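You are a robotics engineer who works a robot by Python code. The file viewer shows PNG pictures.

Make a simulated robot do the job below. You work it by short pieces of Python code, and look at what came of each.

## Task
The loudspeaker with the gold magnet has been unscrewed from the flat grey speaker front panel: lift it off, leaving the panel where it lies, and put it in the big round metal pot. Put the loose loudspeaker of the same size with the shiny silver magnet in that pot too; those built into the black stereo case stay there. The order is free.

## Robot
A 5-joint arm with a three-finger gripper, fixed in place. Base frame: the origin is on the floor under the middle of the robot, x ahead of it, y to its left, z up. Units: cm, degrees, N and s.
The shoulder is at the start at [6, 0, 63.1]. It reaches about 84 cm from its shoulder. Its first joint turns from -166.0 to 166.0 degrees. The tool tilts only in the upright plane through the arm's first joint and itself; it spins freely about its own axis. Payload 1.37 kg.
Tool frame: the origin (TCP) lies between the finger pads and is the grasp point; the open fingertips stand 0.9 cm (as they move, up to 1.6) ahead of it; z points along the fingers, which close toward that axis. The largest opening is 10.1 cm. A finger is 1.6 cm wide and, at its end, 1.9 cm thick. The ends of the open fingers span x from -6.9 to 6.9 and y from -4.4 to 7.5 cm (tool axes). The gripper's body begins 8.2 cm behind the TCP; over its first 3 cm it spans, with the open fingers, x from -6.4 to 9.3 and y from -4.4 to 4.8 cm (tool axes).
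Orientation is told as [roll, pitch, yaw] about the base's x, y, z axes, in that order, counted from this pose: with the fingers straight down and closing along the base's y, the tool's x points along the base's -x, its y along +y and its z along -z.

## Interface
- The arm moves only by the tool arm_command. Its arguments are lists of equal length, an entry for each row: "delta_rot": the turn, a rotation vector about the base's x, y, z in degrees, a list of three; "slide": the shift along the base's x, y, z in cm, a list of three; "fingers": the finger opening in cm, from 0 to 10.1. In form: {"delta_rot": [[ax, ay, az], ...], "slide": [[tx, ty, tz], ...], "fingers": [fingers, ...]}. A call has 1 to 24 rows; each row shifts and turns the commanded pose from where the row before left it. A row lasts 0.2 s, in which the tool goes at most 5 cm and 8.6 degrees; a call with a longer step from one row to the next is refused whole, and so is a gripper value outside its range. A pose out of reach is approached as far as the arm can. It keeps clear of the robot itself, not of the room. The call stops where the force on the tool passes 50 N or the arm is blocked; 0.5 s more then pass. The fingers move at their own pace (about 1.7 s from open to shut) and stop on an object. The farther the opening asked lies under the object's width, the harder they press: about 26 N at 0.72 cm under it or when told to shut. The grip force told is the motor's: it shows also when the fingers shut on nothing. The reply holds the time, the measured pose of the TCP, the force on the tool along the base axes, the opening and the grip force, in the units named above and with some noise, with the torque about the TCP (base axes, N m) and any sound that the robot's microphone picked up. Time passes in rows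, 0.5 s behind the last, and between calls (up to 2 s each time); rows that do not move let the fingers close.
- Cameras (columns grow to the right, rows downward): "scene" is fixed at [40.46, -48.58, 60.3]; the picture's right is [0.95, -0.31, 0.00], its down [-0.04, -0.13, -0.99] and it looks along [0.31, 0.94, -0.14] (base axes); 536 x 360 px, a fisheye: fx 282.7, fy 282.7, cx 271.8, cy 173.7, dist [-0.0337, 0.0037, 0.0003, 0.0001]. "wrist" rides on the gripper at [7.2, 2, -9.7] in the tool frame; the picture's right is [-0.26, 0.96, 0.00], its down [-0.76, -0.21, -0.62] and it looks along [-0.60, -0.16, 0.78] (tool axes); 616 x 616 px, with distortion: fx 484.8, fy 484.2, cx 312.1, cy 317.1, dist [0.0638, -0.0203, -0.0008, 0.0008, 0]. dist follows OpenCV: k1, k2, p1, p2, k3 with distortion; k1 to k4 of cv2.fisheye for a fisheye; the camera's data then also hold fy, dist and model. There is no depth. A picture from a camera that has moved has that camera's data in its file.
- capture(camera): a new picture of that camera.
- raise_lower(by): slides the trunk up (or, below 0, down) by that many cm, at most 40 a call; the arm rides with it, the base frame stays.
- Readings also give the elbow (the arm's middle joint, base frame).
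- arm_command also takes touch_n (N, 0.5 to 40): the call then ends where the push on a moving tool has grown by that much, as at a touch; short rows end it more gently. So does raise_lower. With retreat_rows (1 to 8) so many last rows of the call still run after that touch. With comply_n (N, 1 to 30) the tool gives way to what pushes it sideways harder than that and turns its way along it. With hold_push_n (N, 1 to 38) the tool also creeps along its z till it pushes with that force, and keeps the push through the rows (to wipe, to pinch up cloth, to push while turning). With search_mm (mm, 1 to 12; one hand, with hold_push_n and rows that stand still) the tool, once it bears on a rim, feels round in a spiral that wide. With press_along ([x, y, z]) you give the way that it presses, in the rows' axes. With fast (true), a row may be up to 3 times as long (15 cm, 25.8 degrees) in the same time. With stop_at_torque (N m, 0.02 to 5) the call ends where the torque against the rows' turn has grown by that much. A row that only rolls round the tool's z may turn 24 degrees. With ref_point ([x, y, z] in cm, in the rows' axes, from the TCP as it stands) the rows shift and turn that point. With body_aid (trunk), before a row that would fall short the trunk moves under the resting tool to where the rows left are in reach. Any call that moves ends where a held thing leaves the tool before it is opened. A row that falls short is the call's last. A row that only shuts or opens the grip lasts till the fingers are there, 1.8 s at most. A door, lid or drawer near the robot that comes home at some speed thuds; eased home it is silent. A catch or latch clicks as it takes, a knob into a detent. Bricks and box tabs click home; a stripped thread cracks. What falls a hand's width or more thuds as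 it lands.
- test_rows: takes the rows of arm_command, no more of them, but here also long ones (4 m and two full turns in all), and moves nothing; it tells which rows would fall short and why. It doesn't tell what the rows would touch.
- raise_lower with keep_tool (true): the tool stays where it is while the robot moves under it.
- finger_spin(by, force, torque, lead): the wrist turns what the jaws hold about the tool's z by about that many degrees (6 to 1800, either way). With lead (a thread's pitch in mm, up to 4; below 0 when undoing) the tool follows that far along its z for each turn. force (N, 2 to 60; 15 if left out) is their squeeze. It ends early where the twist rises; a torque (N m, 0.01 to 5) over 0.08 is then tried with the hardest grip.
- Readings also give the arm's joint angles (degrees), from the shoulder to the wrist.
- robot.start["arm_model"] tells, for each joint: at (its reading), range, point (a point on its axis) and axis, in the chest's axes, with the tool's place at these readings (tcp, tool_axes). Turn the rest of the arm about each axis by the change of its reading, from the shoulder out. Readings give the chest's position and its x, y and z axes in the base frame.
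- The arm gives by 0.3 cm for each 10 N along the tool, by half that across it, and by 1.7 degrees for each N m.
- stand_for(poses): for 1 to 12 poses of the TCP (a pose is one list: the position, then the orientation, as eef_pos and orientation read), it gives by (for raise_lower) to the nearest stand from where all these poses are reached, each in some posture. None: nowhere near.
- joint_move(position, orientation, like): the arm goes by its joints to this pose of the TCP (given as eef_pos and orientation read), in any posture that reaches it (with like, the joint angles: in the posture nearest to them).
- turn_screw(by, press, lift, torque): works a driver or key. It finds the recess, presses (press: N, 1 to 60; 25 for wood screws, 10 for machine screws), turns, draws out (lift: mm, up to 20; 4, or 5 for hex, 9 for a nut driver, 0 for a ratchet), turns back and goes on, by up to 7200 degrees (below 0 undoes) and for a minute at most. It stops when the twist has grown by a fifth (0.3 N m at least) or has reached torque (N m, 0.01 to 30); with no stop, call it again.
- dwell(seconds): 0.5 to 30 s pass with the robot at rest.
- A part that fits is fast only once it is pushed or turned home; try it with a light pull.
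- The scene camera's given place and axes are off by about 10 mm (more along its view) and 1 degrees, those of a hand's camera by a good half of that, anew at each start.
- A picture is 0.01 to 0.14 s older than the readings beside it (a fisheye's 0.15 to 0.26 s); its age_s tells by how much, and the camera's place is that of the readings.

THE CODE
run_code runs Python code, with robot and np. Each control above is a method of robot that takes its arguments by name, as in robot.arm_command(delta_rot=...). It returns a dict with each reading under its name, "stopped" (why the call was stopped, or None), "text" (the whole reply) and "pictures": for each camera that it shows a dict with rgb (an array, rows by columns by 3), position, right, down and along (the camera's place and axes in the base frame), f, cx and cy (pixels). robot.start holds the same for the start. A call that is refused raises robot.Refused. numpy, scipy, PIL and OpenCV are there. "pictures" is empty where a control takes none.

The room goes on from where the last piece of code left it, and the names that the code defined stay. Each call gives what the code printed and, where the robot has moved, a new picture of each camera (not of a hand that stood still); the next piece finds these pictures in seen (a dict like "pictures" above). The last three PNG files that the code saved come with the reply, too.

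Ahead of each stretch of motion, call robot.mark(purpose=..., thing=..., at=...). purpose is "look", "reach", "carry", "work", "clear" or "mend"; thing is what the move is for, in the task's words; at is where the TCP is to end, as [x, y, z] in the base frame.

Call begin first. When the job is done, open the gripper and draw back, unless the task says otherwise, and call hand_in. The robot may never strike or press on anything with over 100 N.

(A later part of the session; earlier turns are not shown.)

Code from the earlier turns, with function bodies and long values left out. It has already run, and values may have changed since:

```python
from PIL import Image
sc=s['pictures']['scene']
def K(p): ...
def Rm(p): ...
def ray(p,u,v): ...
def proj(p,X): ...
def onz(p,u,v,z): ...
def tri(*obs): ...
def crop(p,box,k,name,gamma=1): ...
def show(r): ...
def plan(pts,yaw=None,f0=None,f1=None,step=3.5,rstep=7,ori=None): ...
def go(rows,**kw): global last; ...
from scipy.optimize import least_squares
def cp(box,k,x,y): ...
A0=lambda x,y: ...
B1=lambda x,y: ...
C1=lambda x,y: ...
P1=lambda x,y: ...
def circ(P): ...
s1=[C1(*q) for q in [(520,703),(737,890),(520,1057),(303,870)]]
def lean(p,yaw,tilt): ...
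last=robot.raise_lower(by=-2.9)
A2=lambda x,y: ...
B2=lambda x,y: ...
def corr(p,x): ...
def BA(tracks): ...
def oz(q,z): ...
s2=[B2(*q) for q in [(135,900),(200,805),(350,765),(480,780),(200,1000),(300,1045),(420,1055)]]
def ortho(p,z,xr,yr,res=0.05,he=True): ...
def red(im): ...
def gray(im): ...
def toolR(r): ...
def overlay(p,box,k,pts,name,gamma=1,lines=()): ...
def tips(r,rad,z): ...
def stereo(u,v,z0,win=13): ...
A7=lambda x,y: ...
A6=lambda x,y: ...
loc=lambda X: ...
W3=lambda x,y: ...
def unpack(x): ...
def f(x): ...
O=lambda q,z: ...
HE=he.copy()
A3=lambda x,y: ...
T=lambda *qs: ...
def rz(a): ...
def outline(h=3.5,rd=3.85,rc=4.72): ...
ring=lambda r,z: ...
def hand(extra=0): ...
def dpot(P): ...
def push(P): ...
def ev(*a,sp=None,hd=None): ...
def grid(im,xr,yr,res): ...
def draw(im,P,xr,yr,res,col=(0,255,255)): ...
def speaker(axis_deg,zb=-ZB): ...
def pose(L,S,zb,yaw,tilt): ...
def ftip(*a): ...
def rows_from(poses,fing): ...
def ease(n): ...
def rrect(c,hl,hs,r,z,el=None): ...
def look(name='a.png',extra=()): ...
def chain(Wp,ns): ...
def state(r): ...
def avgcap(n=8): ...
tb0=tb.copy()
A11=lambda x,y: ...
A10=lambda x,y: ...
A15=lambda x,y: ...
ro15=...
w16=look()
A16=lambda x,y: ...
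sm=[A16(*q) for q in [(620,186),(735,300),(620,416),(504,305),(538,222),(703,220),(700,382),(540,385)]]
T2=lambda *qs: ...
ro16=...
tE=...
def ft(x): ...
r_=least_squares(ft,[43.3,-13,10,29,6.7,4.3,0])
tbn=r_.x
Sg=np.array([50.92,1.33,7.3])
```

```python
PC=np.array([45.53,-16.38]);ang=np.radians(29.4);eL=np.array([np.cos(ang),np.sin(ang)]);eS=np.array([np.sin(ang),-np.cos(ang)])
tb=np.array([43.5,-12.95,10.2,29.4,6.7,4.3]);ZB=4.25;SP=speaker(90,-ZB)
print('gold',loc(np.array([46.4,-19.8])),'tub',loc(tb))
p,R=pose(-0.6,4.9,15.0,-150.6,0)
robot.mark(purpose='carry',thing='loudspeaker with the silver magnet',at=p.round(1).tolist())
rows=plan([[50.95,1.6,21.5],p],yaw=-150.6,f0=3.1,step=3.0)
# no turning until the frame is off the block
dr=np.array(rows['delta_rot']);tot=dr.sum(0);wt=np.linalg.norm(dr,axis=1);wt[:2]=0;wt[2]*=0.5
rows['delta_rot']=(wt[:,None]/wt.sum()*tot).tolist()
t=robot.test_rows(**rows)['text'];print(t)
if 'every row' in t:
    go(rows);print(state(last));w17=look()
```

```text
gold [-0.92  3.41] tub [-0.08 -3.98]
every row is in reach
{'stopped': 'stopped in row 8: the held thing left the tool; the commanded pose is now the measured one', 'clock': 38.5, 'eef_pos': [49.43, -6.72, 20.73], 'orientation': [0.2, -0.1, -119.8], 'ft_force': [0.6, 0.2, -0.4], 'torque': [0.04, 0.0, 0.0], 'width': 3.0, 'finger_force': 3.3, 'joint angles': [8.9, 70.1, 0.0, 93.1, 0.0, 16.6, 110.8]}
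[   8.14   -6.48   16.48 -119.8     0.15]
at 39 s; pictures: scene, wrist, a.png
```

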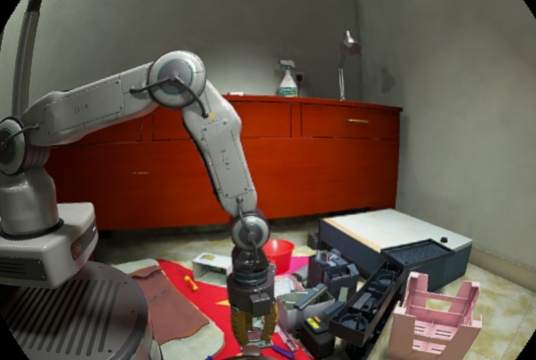

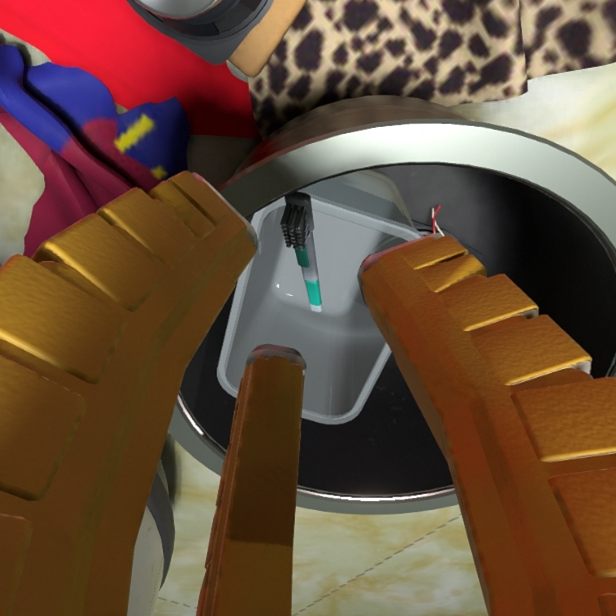

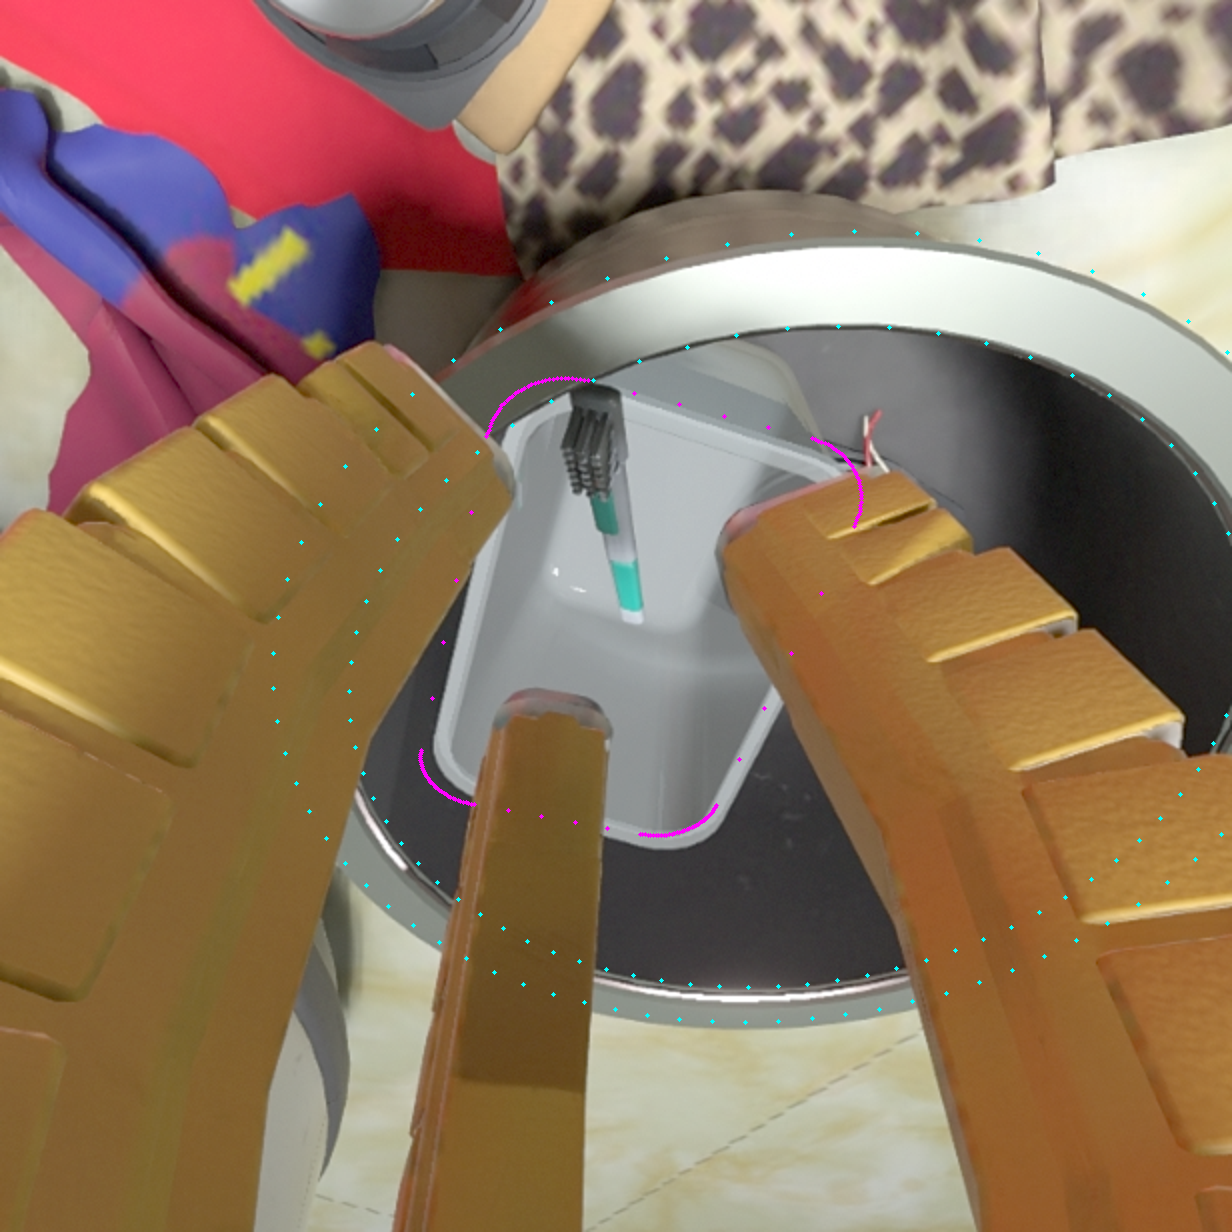

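```python
print(last['text'])
xr,yr,res=(44,58),(-7,7),0.025
Image.fromarray(np.hstack([draw(grid(ortho(p_,3.6,xr,yr,res),xr,yr,res),ring(outline(),0)+[50.9,1.25,0],xr,yr,res) for p_ in (w16,w17)])).save('a.png')
crop(w16,(200,0,420,230),5,'b.png',0.6)
crop(seen['scene'],(215,270,305,360),10,'c.png',0.7)
```

```text
clock: 38.5
eef_pos: [49.43, -6.72, 20.73]
orientation: [0.2, -0.1, -119.8]
ft_force: [0.6, 0.2, -0.4]
torque: [0.04, 0.0, 0.0]
width: 3.0
finger_force: 3.3
joint angles: [8.9, 70.1, 0.0, 93.1, 0.0, 16.6, 110.8]
elbow: [38.48, -5.22, 68.54]
joints allow a turn about the tool's z of: [60.0, -280.0]
trunk travel left (down, up): [-0.1, 58.9]
chest position: [-0.03, 0.08, 60.12]
chest axes: [[1.0, 0.0001, -0.0003], [-0.0001, 1.0, -0.0004], [0.0003, 0.0004, 1.0]]
stopped in row 8: the held thing left the tool; the commanded pose is now the measured one
at 39 s; pictures: a.png, b.png, c.png
```

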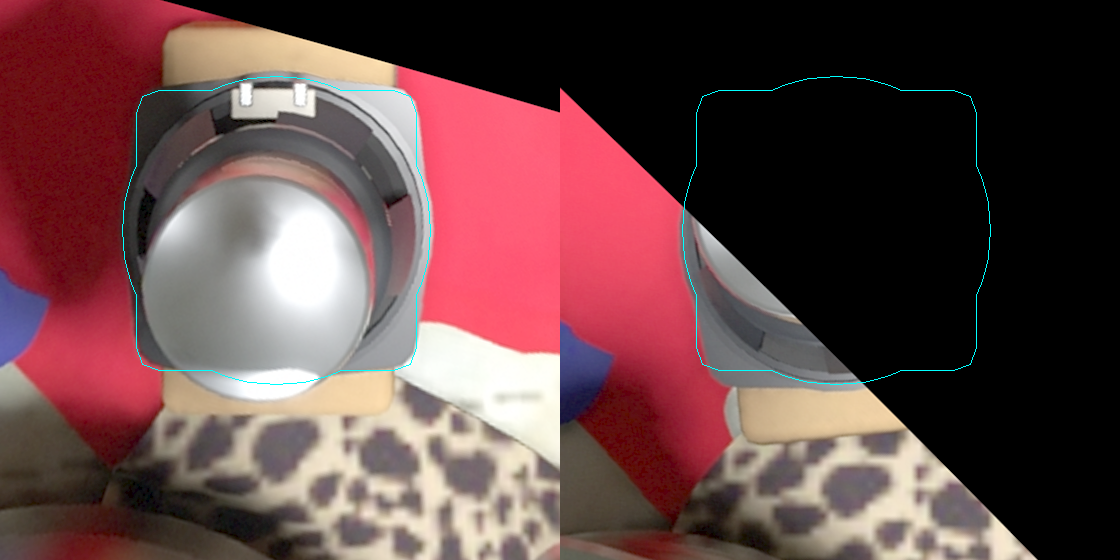

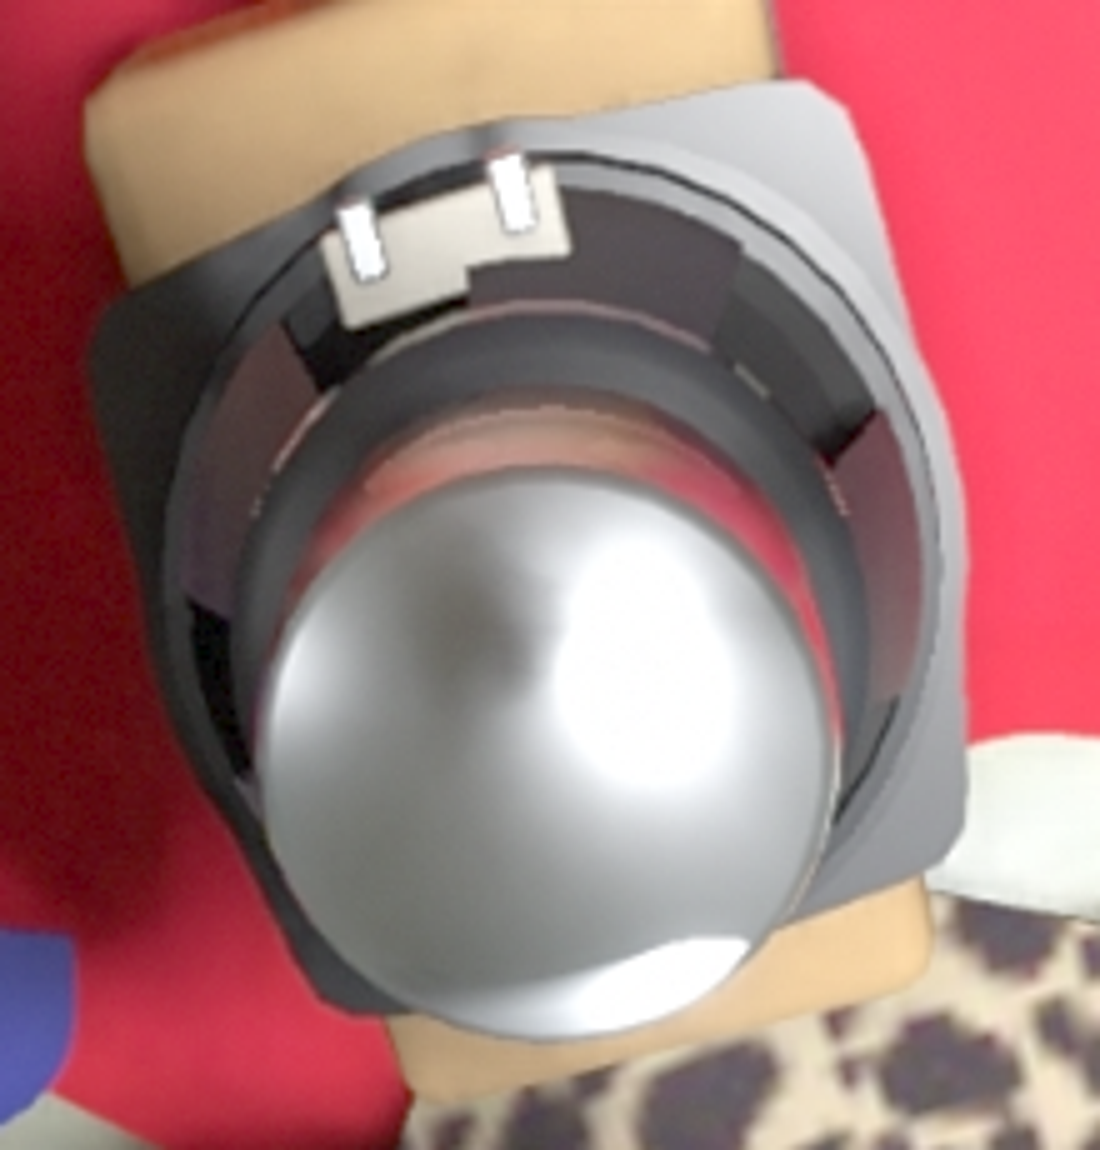

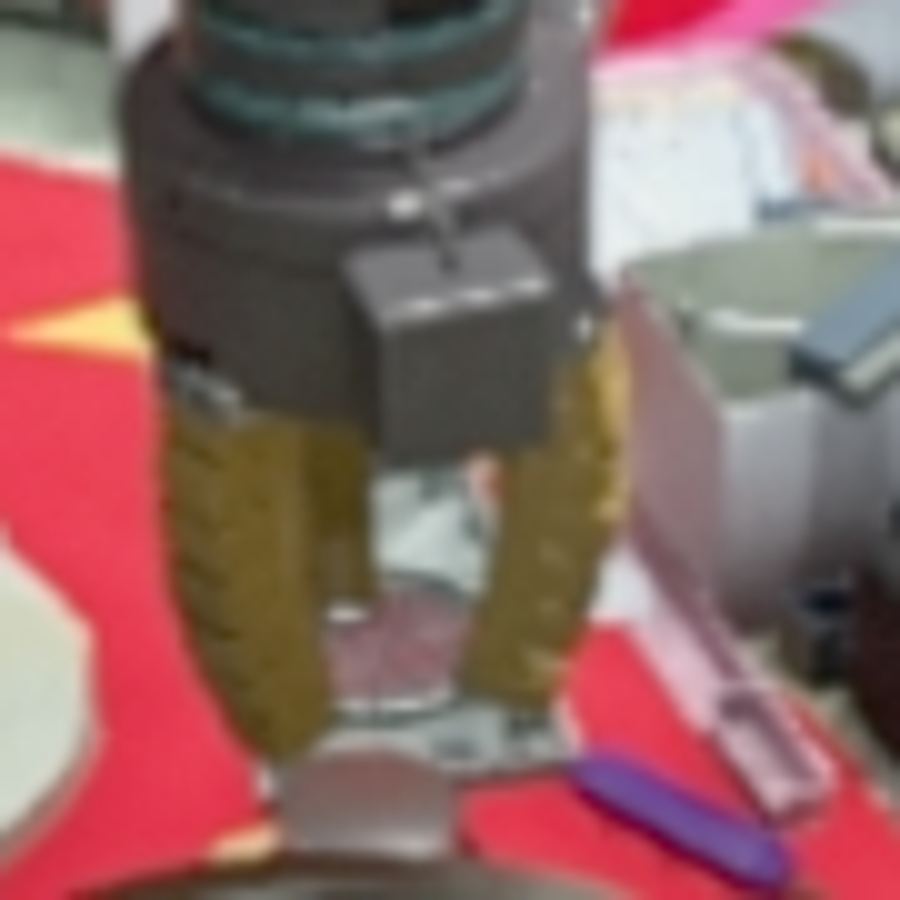

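```python
robot.mark(purpose='mend',thing='loudspeaker with the silver magnet',at=[50.8,1.0,15])
rows=plan([[50.6,0.3,19.5],[50.8,1.0,15]],yaw=-90,f0=3.0,f1=7.0,step=2.6)
go(rows)
w18=look()
```

```text
{'stopped': None, 'clock': 40.2, 'eef_pos': [50.67, 0.94, 15.01], 'orientation': [-0.3, 0.0, -90.1], 'ft_force': [0.3, 0.0, -0.2], 'torque': [-0.01, 0.0, 0.01], 'width': 6.85, 'finger_force': 2.3, 'joint angles': [-1.2, 79.8, 0.0, 83.5, 0.0, 17.0, 91.3]}
at 40 s; pictures: scene, wrist, a.png
```

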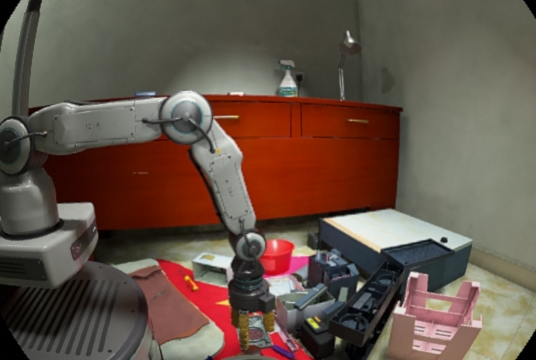

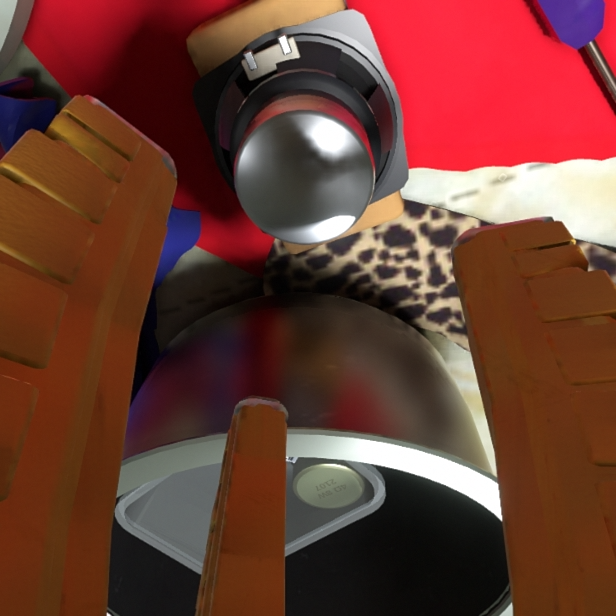

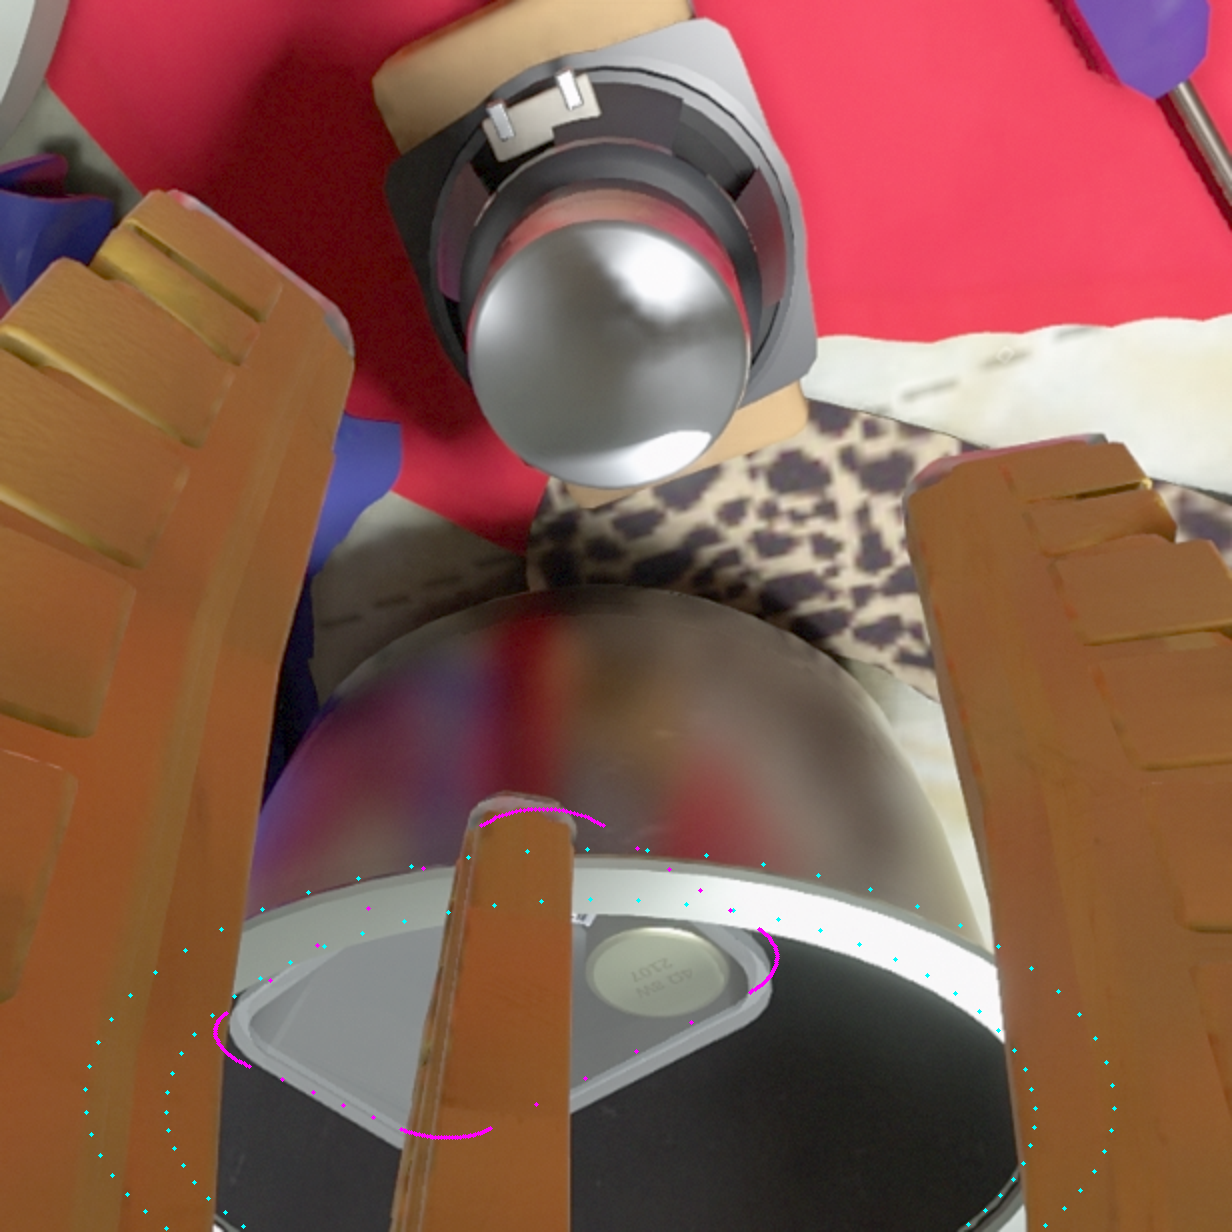

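```python
A18=lambda x,y:(w18,)+cp((0,0),2,x,y)
sm=[A18(*q) for q in [(610,220),(748,350),(610,488),(470,355),(512,260),(710,260),(707,450),(512,450)]]
for z in (8.0,8.2,8.4): print(z,circ([oz(q,z) for q in sm]))
sb=[A18(*q) for q in [(610,190),(540,205),(680,205),(500,240),(720,243)]]
for z in (5.4,5.8,6.2): print('base',z,circ([oz(q,z) for q in sb]))
xr,yr,res=(44,58),(-6,8),0.02
Image.fromarray(np.hstack([draw(grid(ortho(p_,3.3,xr,yr,res),xr,yr,res),ring(outline(),0)+[50.9,1.25,0],xr,yr,res) for p_ in (w16,w18)])).save('a.png')
```

```text
8.0 (array([50.7 ,  1.22,  2.32]), np.float64(0.03))
8.2 (array([50.73,  1.3 ,  2.29]), np.float64(0.03))
8.4 (array([50.75,  1.38,  2.26]), np.float64(0.03))
base 5.4 (array([50.53,  0.7 ,  2.68]), np.float64(0.03))
base 5.8 (array([50.58,  0.84,  2.62]), np.float64(0.03))
base 6.2 (array([50.62,  0.99,  2.56]), np.float64(0.03))
at 40 s; pictures: a.png
```

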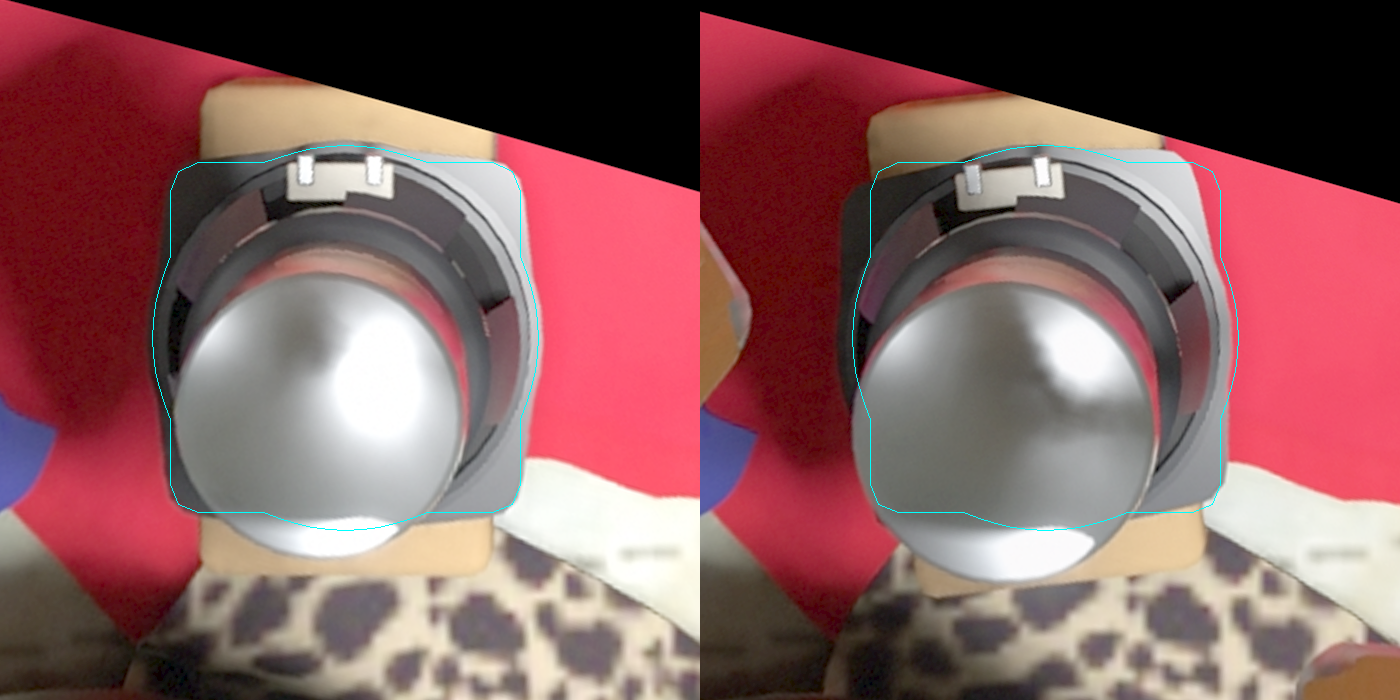

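```python
Sg=np.array([50.78,1.3,7.45])
robot.mark(purpose='mend',thing='loudspeaker with the silver magnet',at=Sg.tolist())
go(plan([Sg],yaw=-83,f0=6.85,step=2.2))
if not last['stopped'] and np.linalg.norm(np.array(last['eef_pos'])-Sg)<0.45:
    go(dict(delta_rot=[[0,0,0]],slide=[[0,0,0]],fingers=[0]))
    w19=robot.capture(camera='wrist')['pictures']['wrist']
    robot.mark(purpose='carry',thing='loudspeaker with the silver magnet',at=(Sg+[0,0,1.5]).tolist())
    go(dict(delta_rot=[[0,0,0]]*5,slide=[[0,0,z] for z in (.15,.3,.4,.4,.25)],fingers=[0]*5))
    w20=robot.capture(camera='wrist')['pictures']['wrist']
    Image.fromarray(grid(np.hstack([w19['rgb'],w20['rgb']]),0,0,0)).save('a.png')
```

```text
{'stopped': None, 'clock': 42.0, 'eef_pos': [50.97, 1.49, 7.35], 'orientation': [0.2, -0.1, -82.9], 'ft_force': [-0.1, -0.3, 0.3], 'torque': [0.03, 0.0, -0.02], 'width': 6.6, 'finger_force': 1.8, 'joint angles': [-1.7, 93.0, 0.0, 69.3, 0.0, 17.4, 84.6]}
{'stopped': None, 'clock': 43.7, 'eef_pos': [51.1, 1.45, 7.55], 'orientation': [0.2, -0.2, -82.9], 'ft_force': [0.1, -0.3, 2.3], 'torque': [-0.07, 0.07, 0.02], 'width': 3.95, 'finger_force': 26.7, 'joint angles': [-1.7, 93.0, 0.0, 69.1, 0.0, 17.7, 84.5]}
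{'stopped': None, 'clock': 45.0, 'eef_pos': [50.86, 1.39, 8.84], 'orientation': [0.2, -0.2, -82.9], 'ft_force': [0.0, -0.1, -1.2], 'torque': [-0.02, 0.0, -0.02], 'width': 3.9, 'finger_force': 24.9, 'joint angles': [-1.6, 90.1, 0.0, 72.9, 0.0, 16.7, 84.4]}
at 45 s; pictures: scene, wrist, a.png
```

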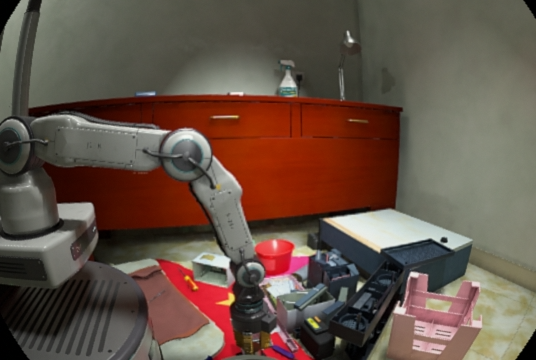

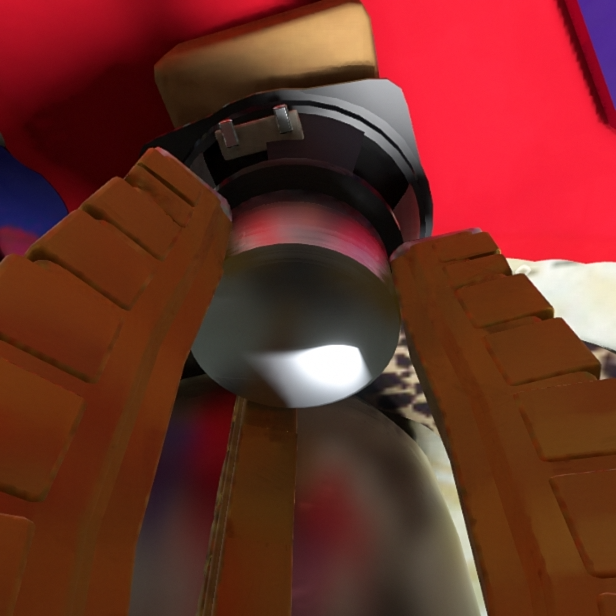

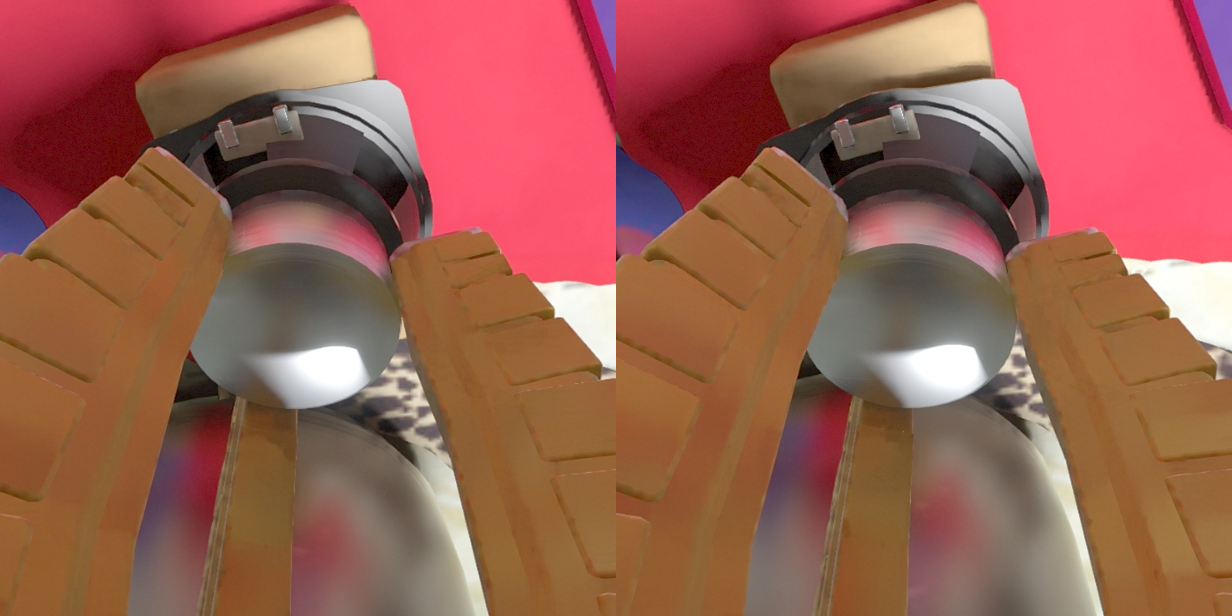

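```python
ZB=4.4;SP=speaker(90,-ZB)
p,R=pose(-0.7,4.9,14.8,-150.6,0)
robot.mark(purpose='carry',thing='loudspeaker with the silver magnet',at=p.round(1).tolist())
rows=plan([[51.0,1.6,20.6],p],yaw=-150.6,f0=0,step=1.7)
t=robot.test_rows(**rows)['text'];print(t,len(rows['slide']))
if 'every row' in t:
    go(rows);print(state(last))
    w21=look(extra=[(ring(2.3,5.38)+[46.4,-19.8,0],(0,255,0))])
```

```text
every row is in reach 21
{'stopped': None, 'clock': 49.7, 'eef_pos': [47.49, -21.09, 19.17], 'orientation': [0.2, 0.0, -150.7], 'ft_force': [-0.6, -0.6, -2.2], 'torque': [0.03, -0.01, 0.01], 'width': 3.9, 'finger_force': 26.1, 'joint angles': [27.0, 74.4, 0.0, 84.0, 0.0, 21.3, 123.7]}
[  -0.6     5.08   14.77 -150.7     0.17]
at 50 s; pictures: scene, wrist, a.png
```

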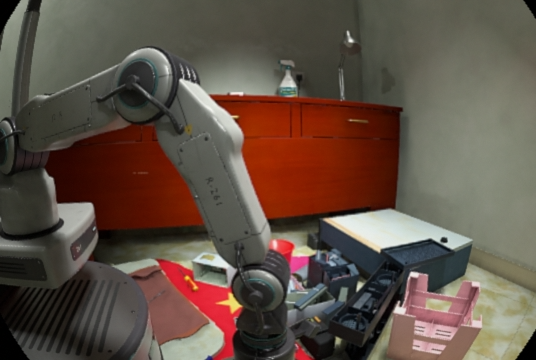

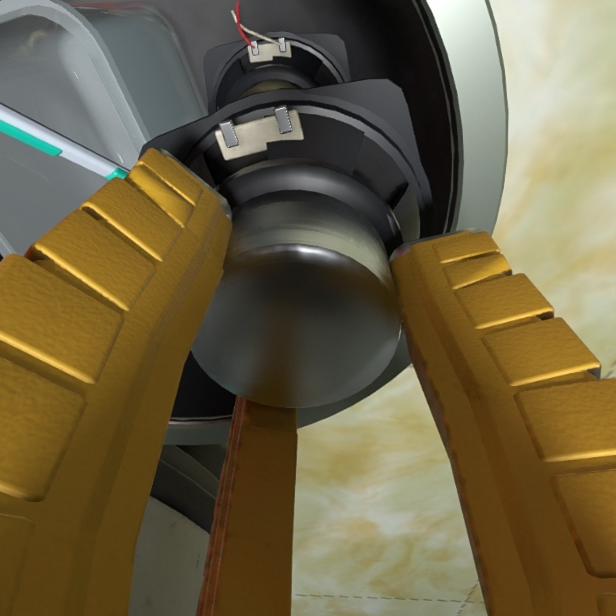

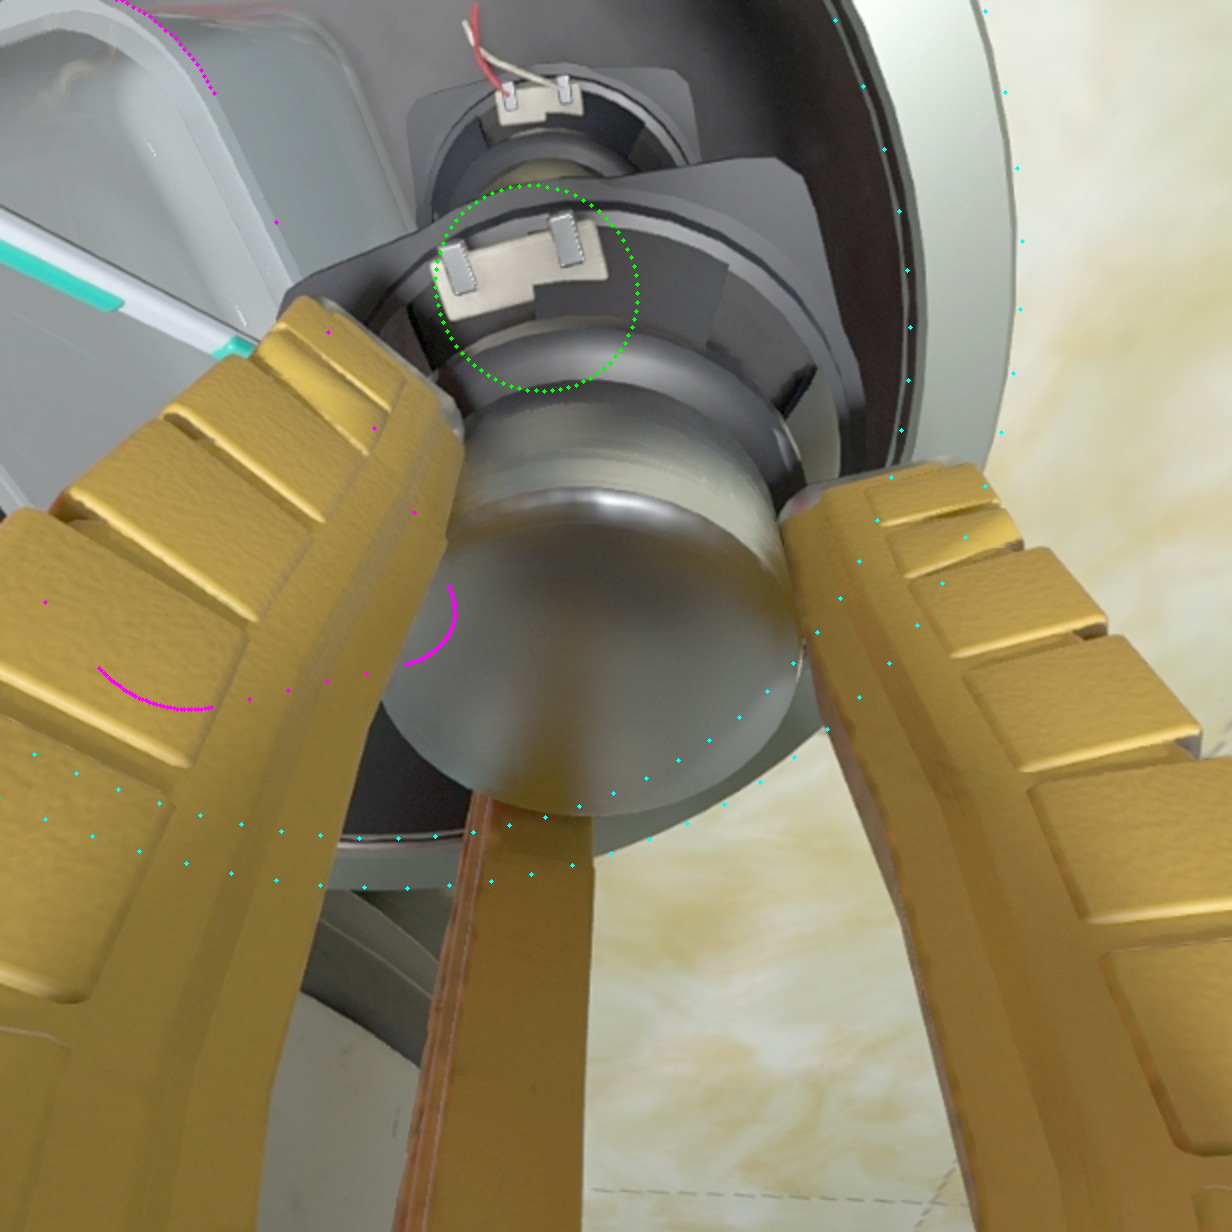

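```python
A21=lambda x,y:(w21,)+cp((0,0),2,x,y)
print('tub foot',[loc(oz(A21(*q),1.0)) for q in [(358,85),(410,215)]],'rim',[loc(oz(A21(*q),10.4)) for q in [(215,110),(295,270)]])
st=state(last)
W=chain([st,[-0.7,5.0,12.5,-150.6,0],[-0.8,4.85,8.6,-150.6,0],[-0.9,4.35,6.5,-150.6,0],[-0.9,4.35,3.8,-150.6,0]],[3,4,4,9])
rows=rows_from([pose(*w) for w in W],0)
robot.mark(purpose='carry',thing='loudspeaker with the silver magnet',at=pose(-0.9,4.35,5.4,-150.6,0)[0].round(1).tolist())
go(rows,touch_n=3);print(state(last))
w22=look(extra=[(ring(2.3,5.38)+[46.4,-19.8,0],(0,255,0))])
```

```text
tub foot [array([3.56, 0.13]), array([0.56, 0.16])] rim [array([4.62, 0.28]), array([2.1 , 0.33])]
{'stopped': "stopped in row 16: the force on the tool changed by as much as was asked; the commanded pose now lies on the row's line, as far along as the tool got", 'clock': 54.6, 'eef_pos': [46.84, -20.64, 9.94], 'orientation': [0.2, 0.1, -150.6], 'ft_force': [1.1, 0.1, -1.7], 'torque': [-0.03, -0.03, -0.01], 'width': 3.9, 'finger_force': 25.6, 'joint angles': [26.8, 89.0, 0.0, 72.1, 0.0, 18.5, 123.8]}
[  -0.94    4.37    5.54 -150.6     0.22]
at 55 s; pictures: scene, wrist, a.png
```

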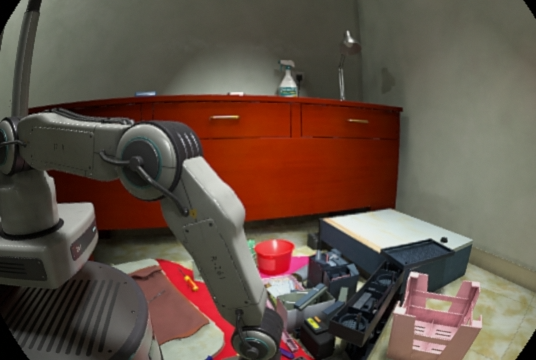

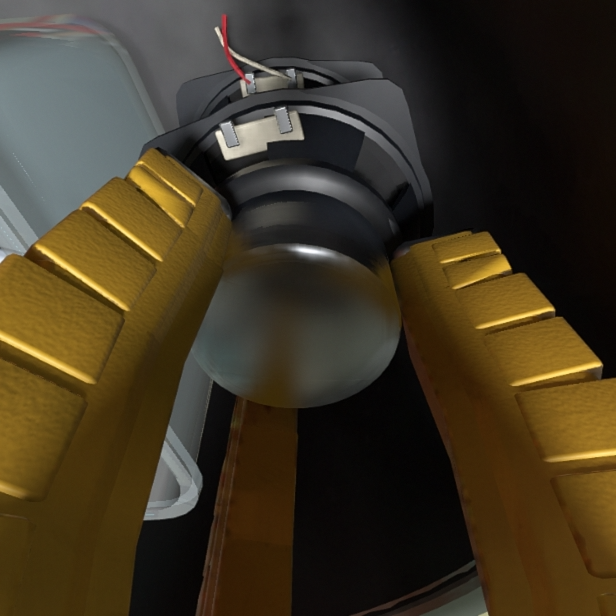

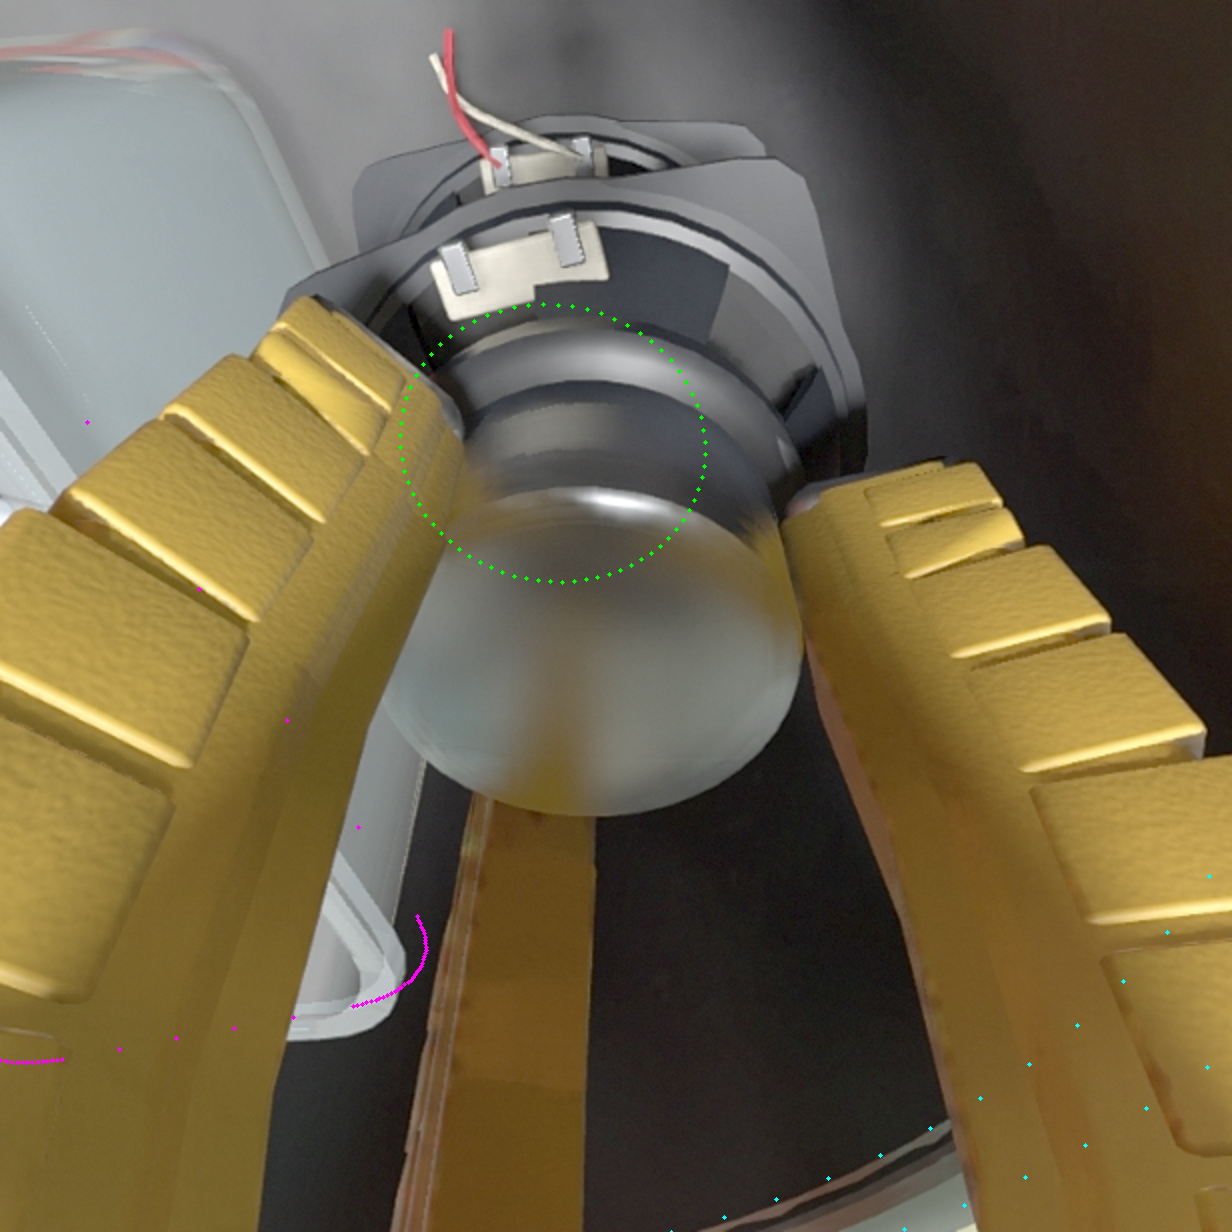

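```python
p=np.array(last['eef_pos'])
robot.mark(purpose='clear',thing='loudspeaker with the silver magnet',at=[50,-15,31])
go(dict(delta_rot=[[0,0,0]],slide=[[0,0,0]],fingers=[6.0]))
w23=robot.capture(camera='wrist')['pictures']['wrist'];crop(w23,(0,0,616,616),1,'b.png',0.6)
if np.linalg.norm(last['ft_force'])<6:
    go(plan([p+[0,0,12],[50,-15,31]],f0=6.0,step=2.4))
    w24=look()
```

```text
{'stopped': None, 'clock': 55.3, 'eef_pos': [46.84, -20.64, 9.93], 'orientation': [0.2, 0.0, -150.6], 'ft_force': [0.4, -0.3, 0.2], 'torque': [-0.03, -0.01, 0.03], 'width': 5.92, 'finger_force': 3.0, 'joint angles': [26.8, 89.1, 0.0, 72.1, 0.0, 18.6, 123.8]}
{'stopped': None, 'clock': 58.2, 'eef_pos': [49.85, -15.01, 30.98], 'orientation': [0.2, 0.1, -150.6], 'ft_force': [0.1, -0.2, -0.1], 'torque': [0.0, 0.0, 0.0], 'width': 5.92, 'finger_force': 2.5, 'joint angles': [19.1, 57.0, 0.0, 93.2, 0.0, 29.4, 131.6]}
at 58 s; pictures: scene, wrist, b.png, a.png
```

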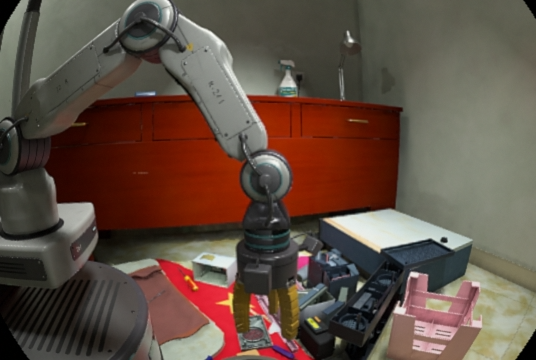

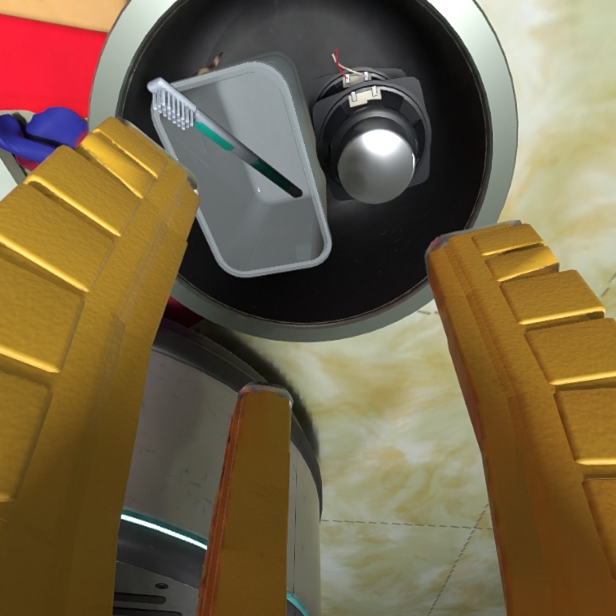

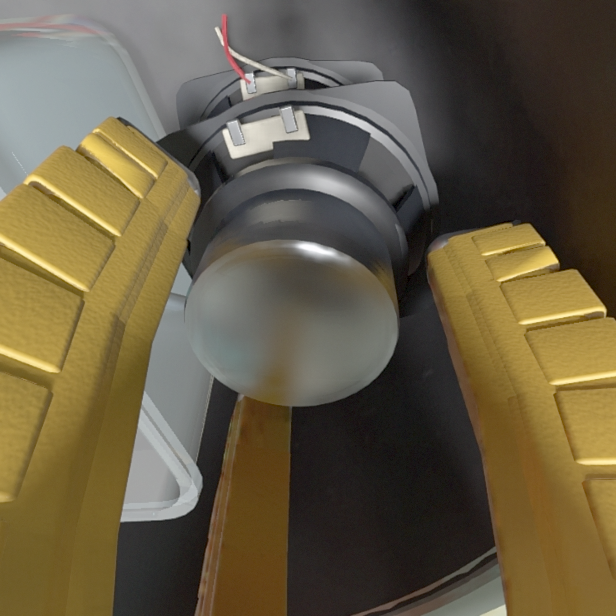

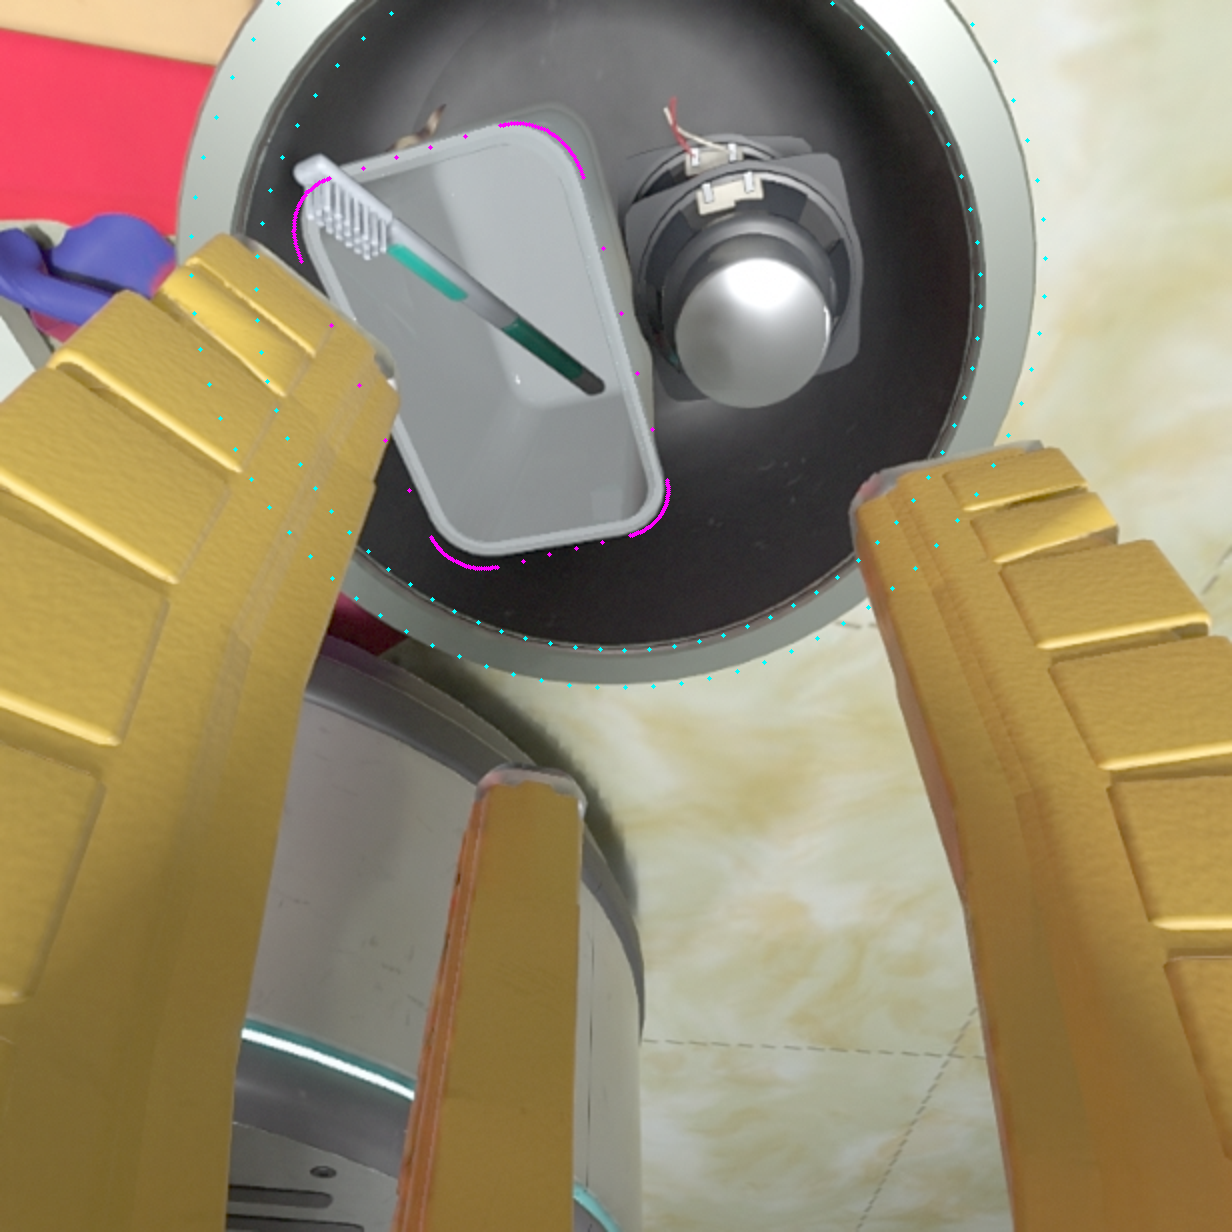

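```python
A24=lambda x,y:(w24,)+cp((0,0),2,x,y)
sm=[A24(*q) for q in [(755,258),(830,330),(750,407),(675,335)]]
for z in (10,10.5,11): print('silver top',z,circ([oz(q,z) for q in sm]))
A17=lambda x,y:(w17,)+cp((0,0),2,x,y)
tE['SE']+=[A24(585,200),A24(660,470),A17(775,715),A21(215,110),A21(295,270)]
tE['NW']+=[A24(315,275),A24(432,515),A17(470,570),A17(437,725)]
tE['SW']+=[A24(505,556),A24(630,535),A17(615,840)]
tE['NE']+=[A24(375,160),A24(500,124),A17(640,398),A17(810,452)]
r_=least_squares(ft,tbn,loss='soft_l1',f_scale=.1);print(r_.x.round(2),'rim moved',np.linalg.norm(r_.x[:2]-tb0[:2]).round(2))
w25=robot.capture(camera='wrist')['pictures']['wrist'];print('change',np.abs(w25['rgb'][60:210,310:440].astype(float)-w24['rgb'][60:210,310:440]).mean())
scn=robot.capture(camera='scene')['pictures']['scene']
Image.fromarray(np.vstack([sc['rgb'][260:360,170:420],scn['rgb'][260:360,170:420]])).resize((1500,1200),Image.BICUBIC).save('a.png')
```

```text
silver top 10 (array([ 46.69, -20.35,   2.36]), np.float64(0.03))
silver top 10.5 (array([ 46.86, -20.24,   2.32]), np.float64(0.03))
silver top 11 (array([ 47.02, -20.12,   2.28]), np.float64(0.03))
[ 43.61 -12.93  10.3   29.47   6.6    4.23   0.12] rim moved 4.05
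change 3.1216923076923075
at 58 s; pictures: a.png
```

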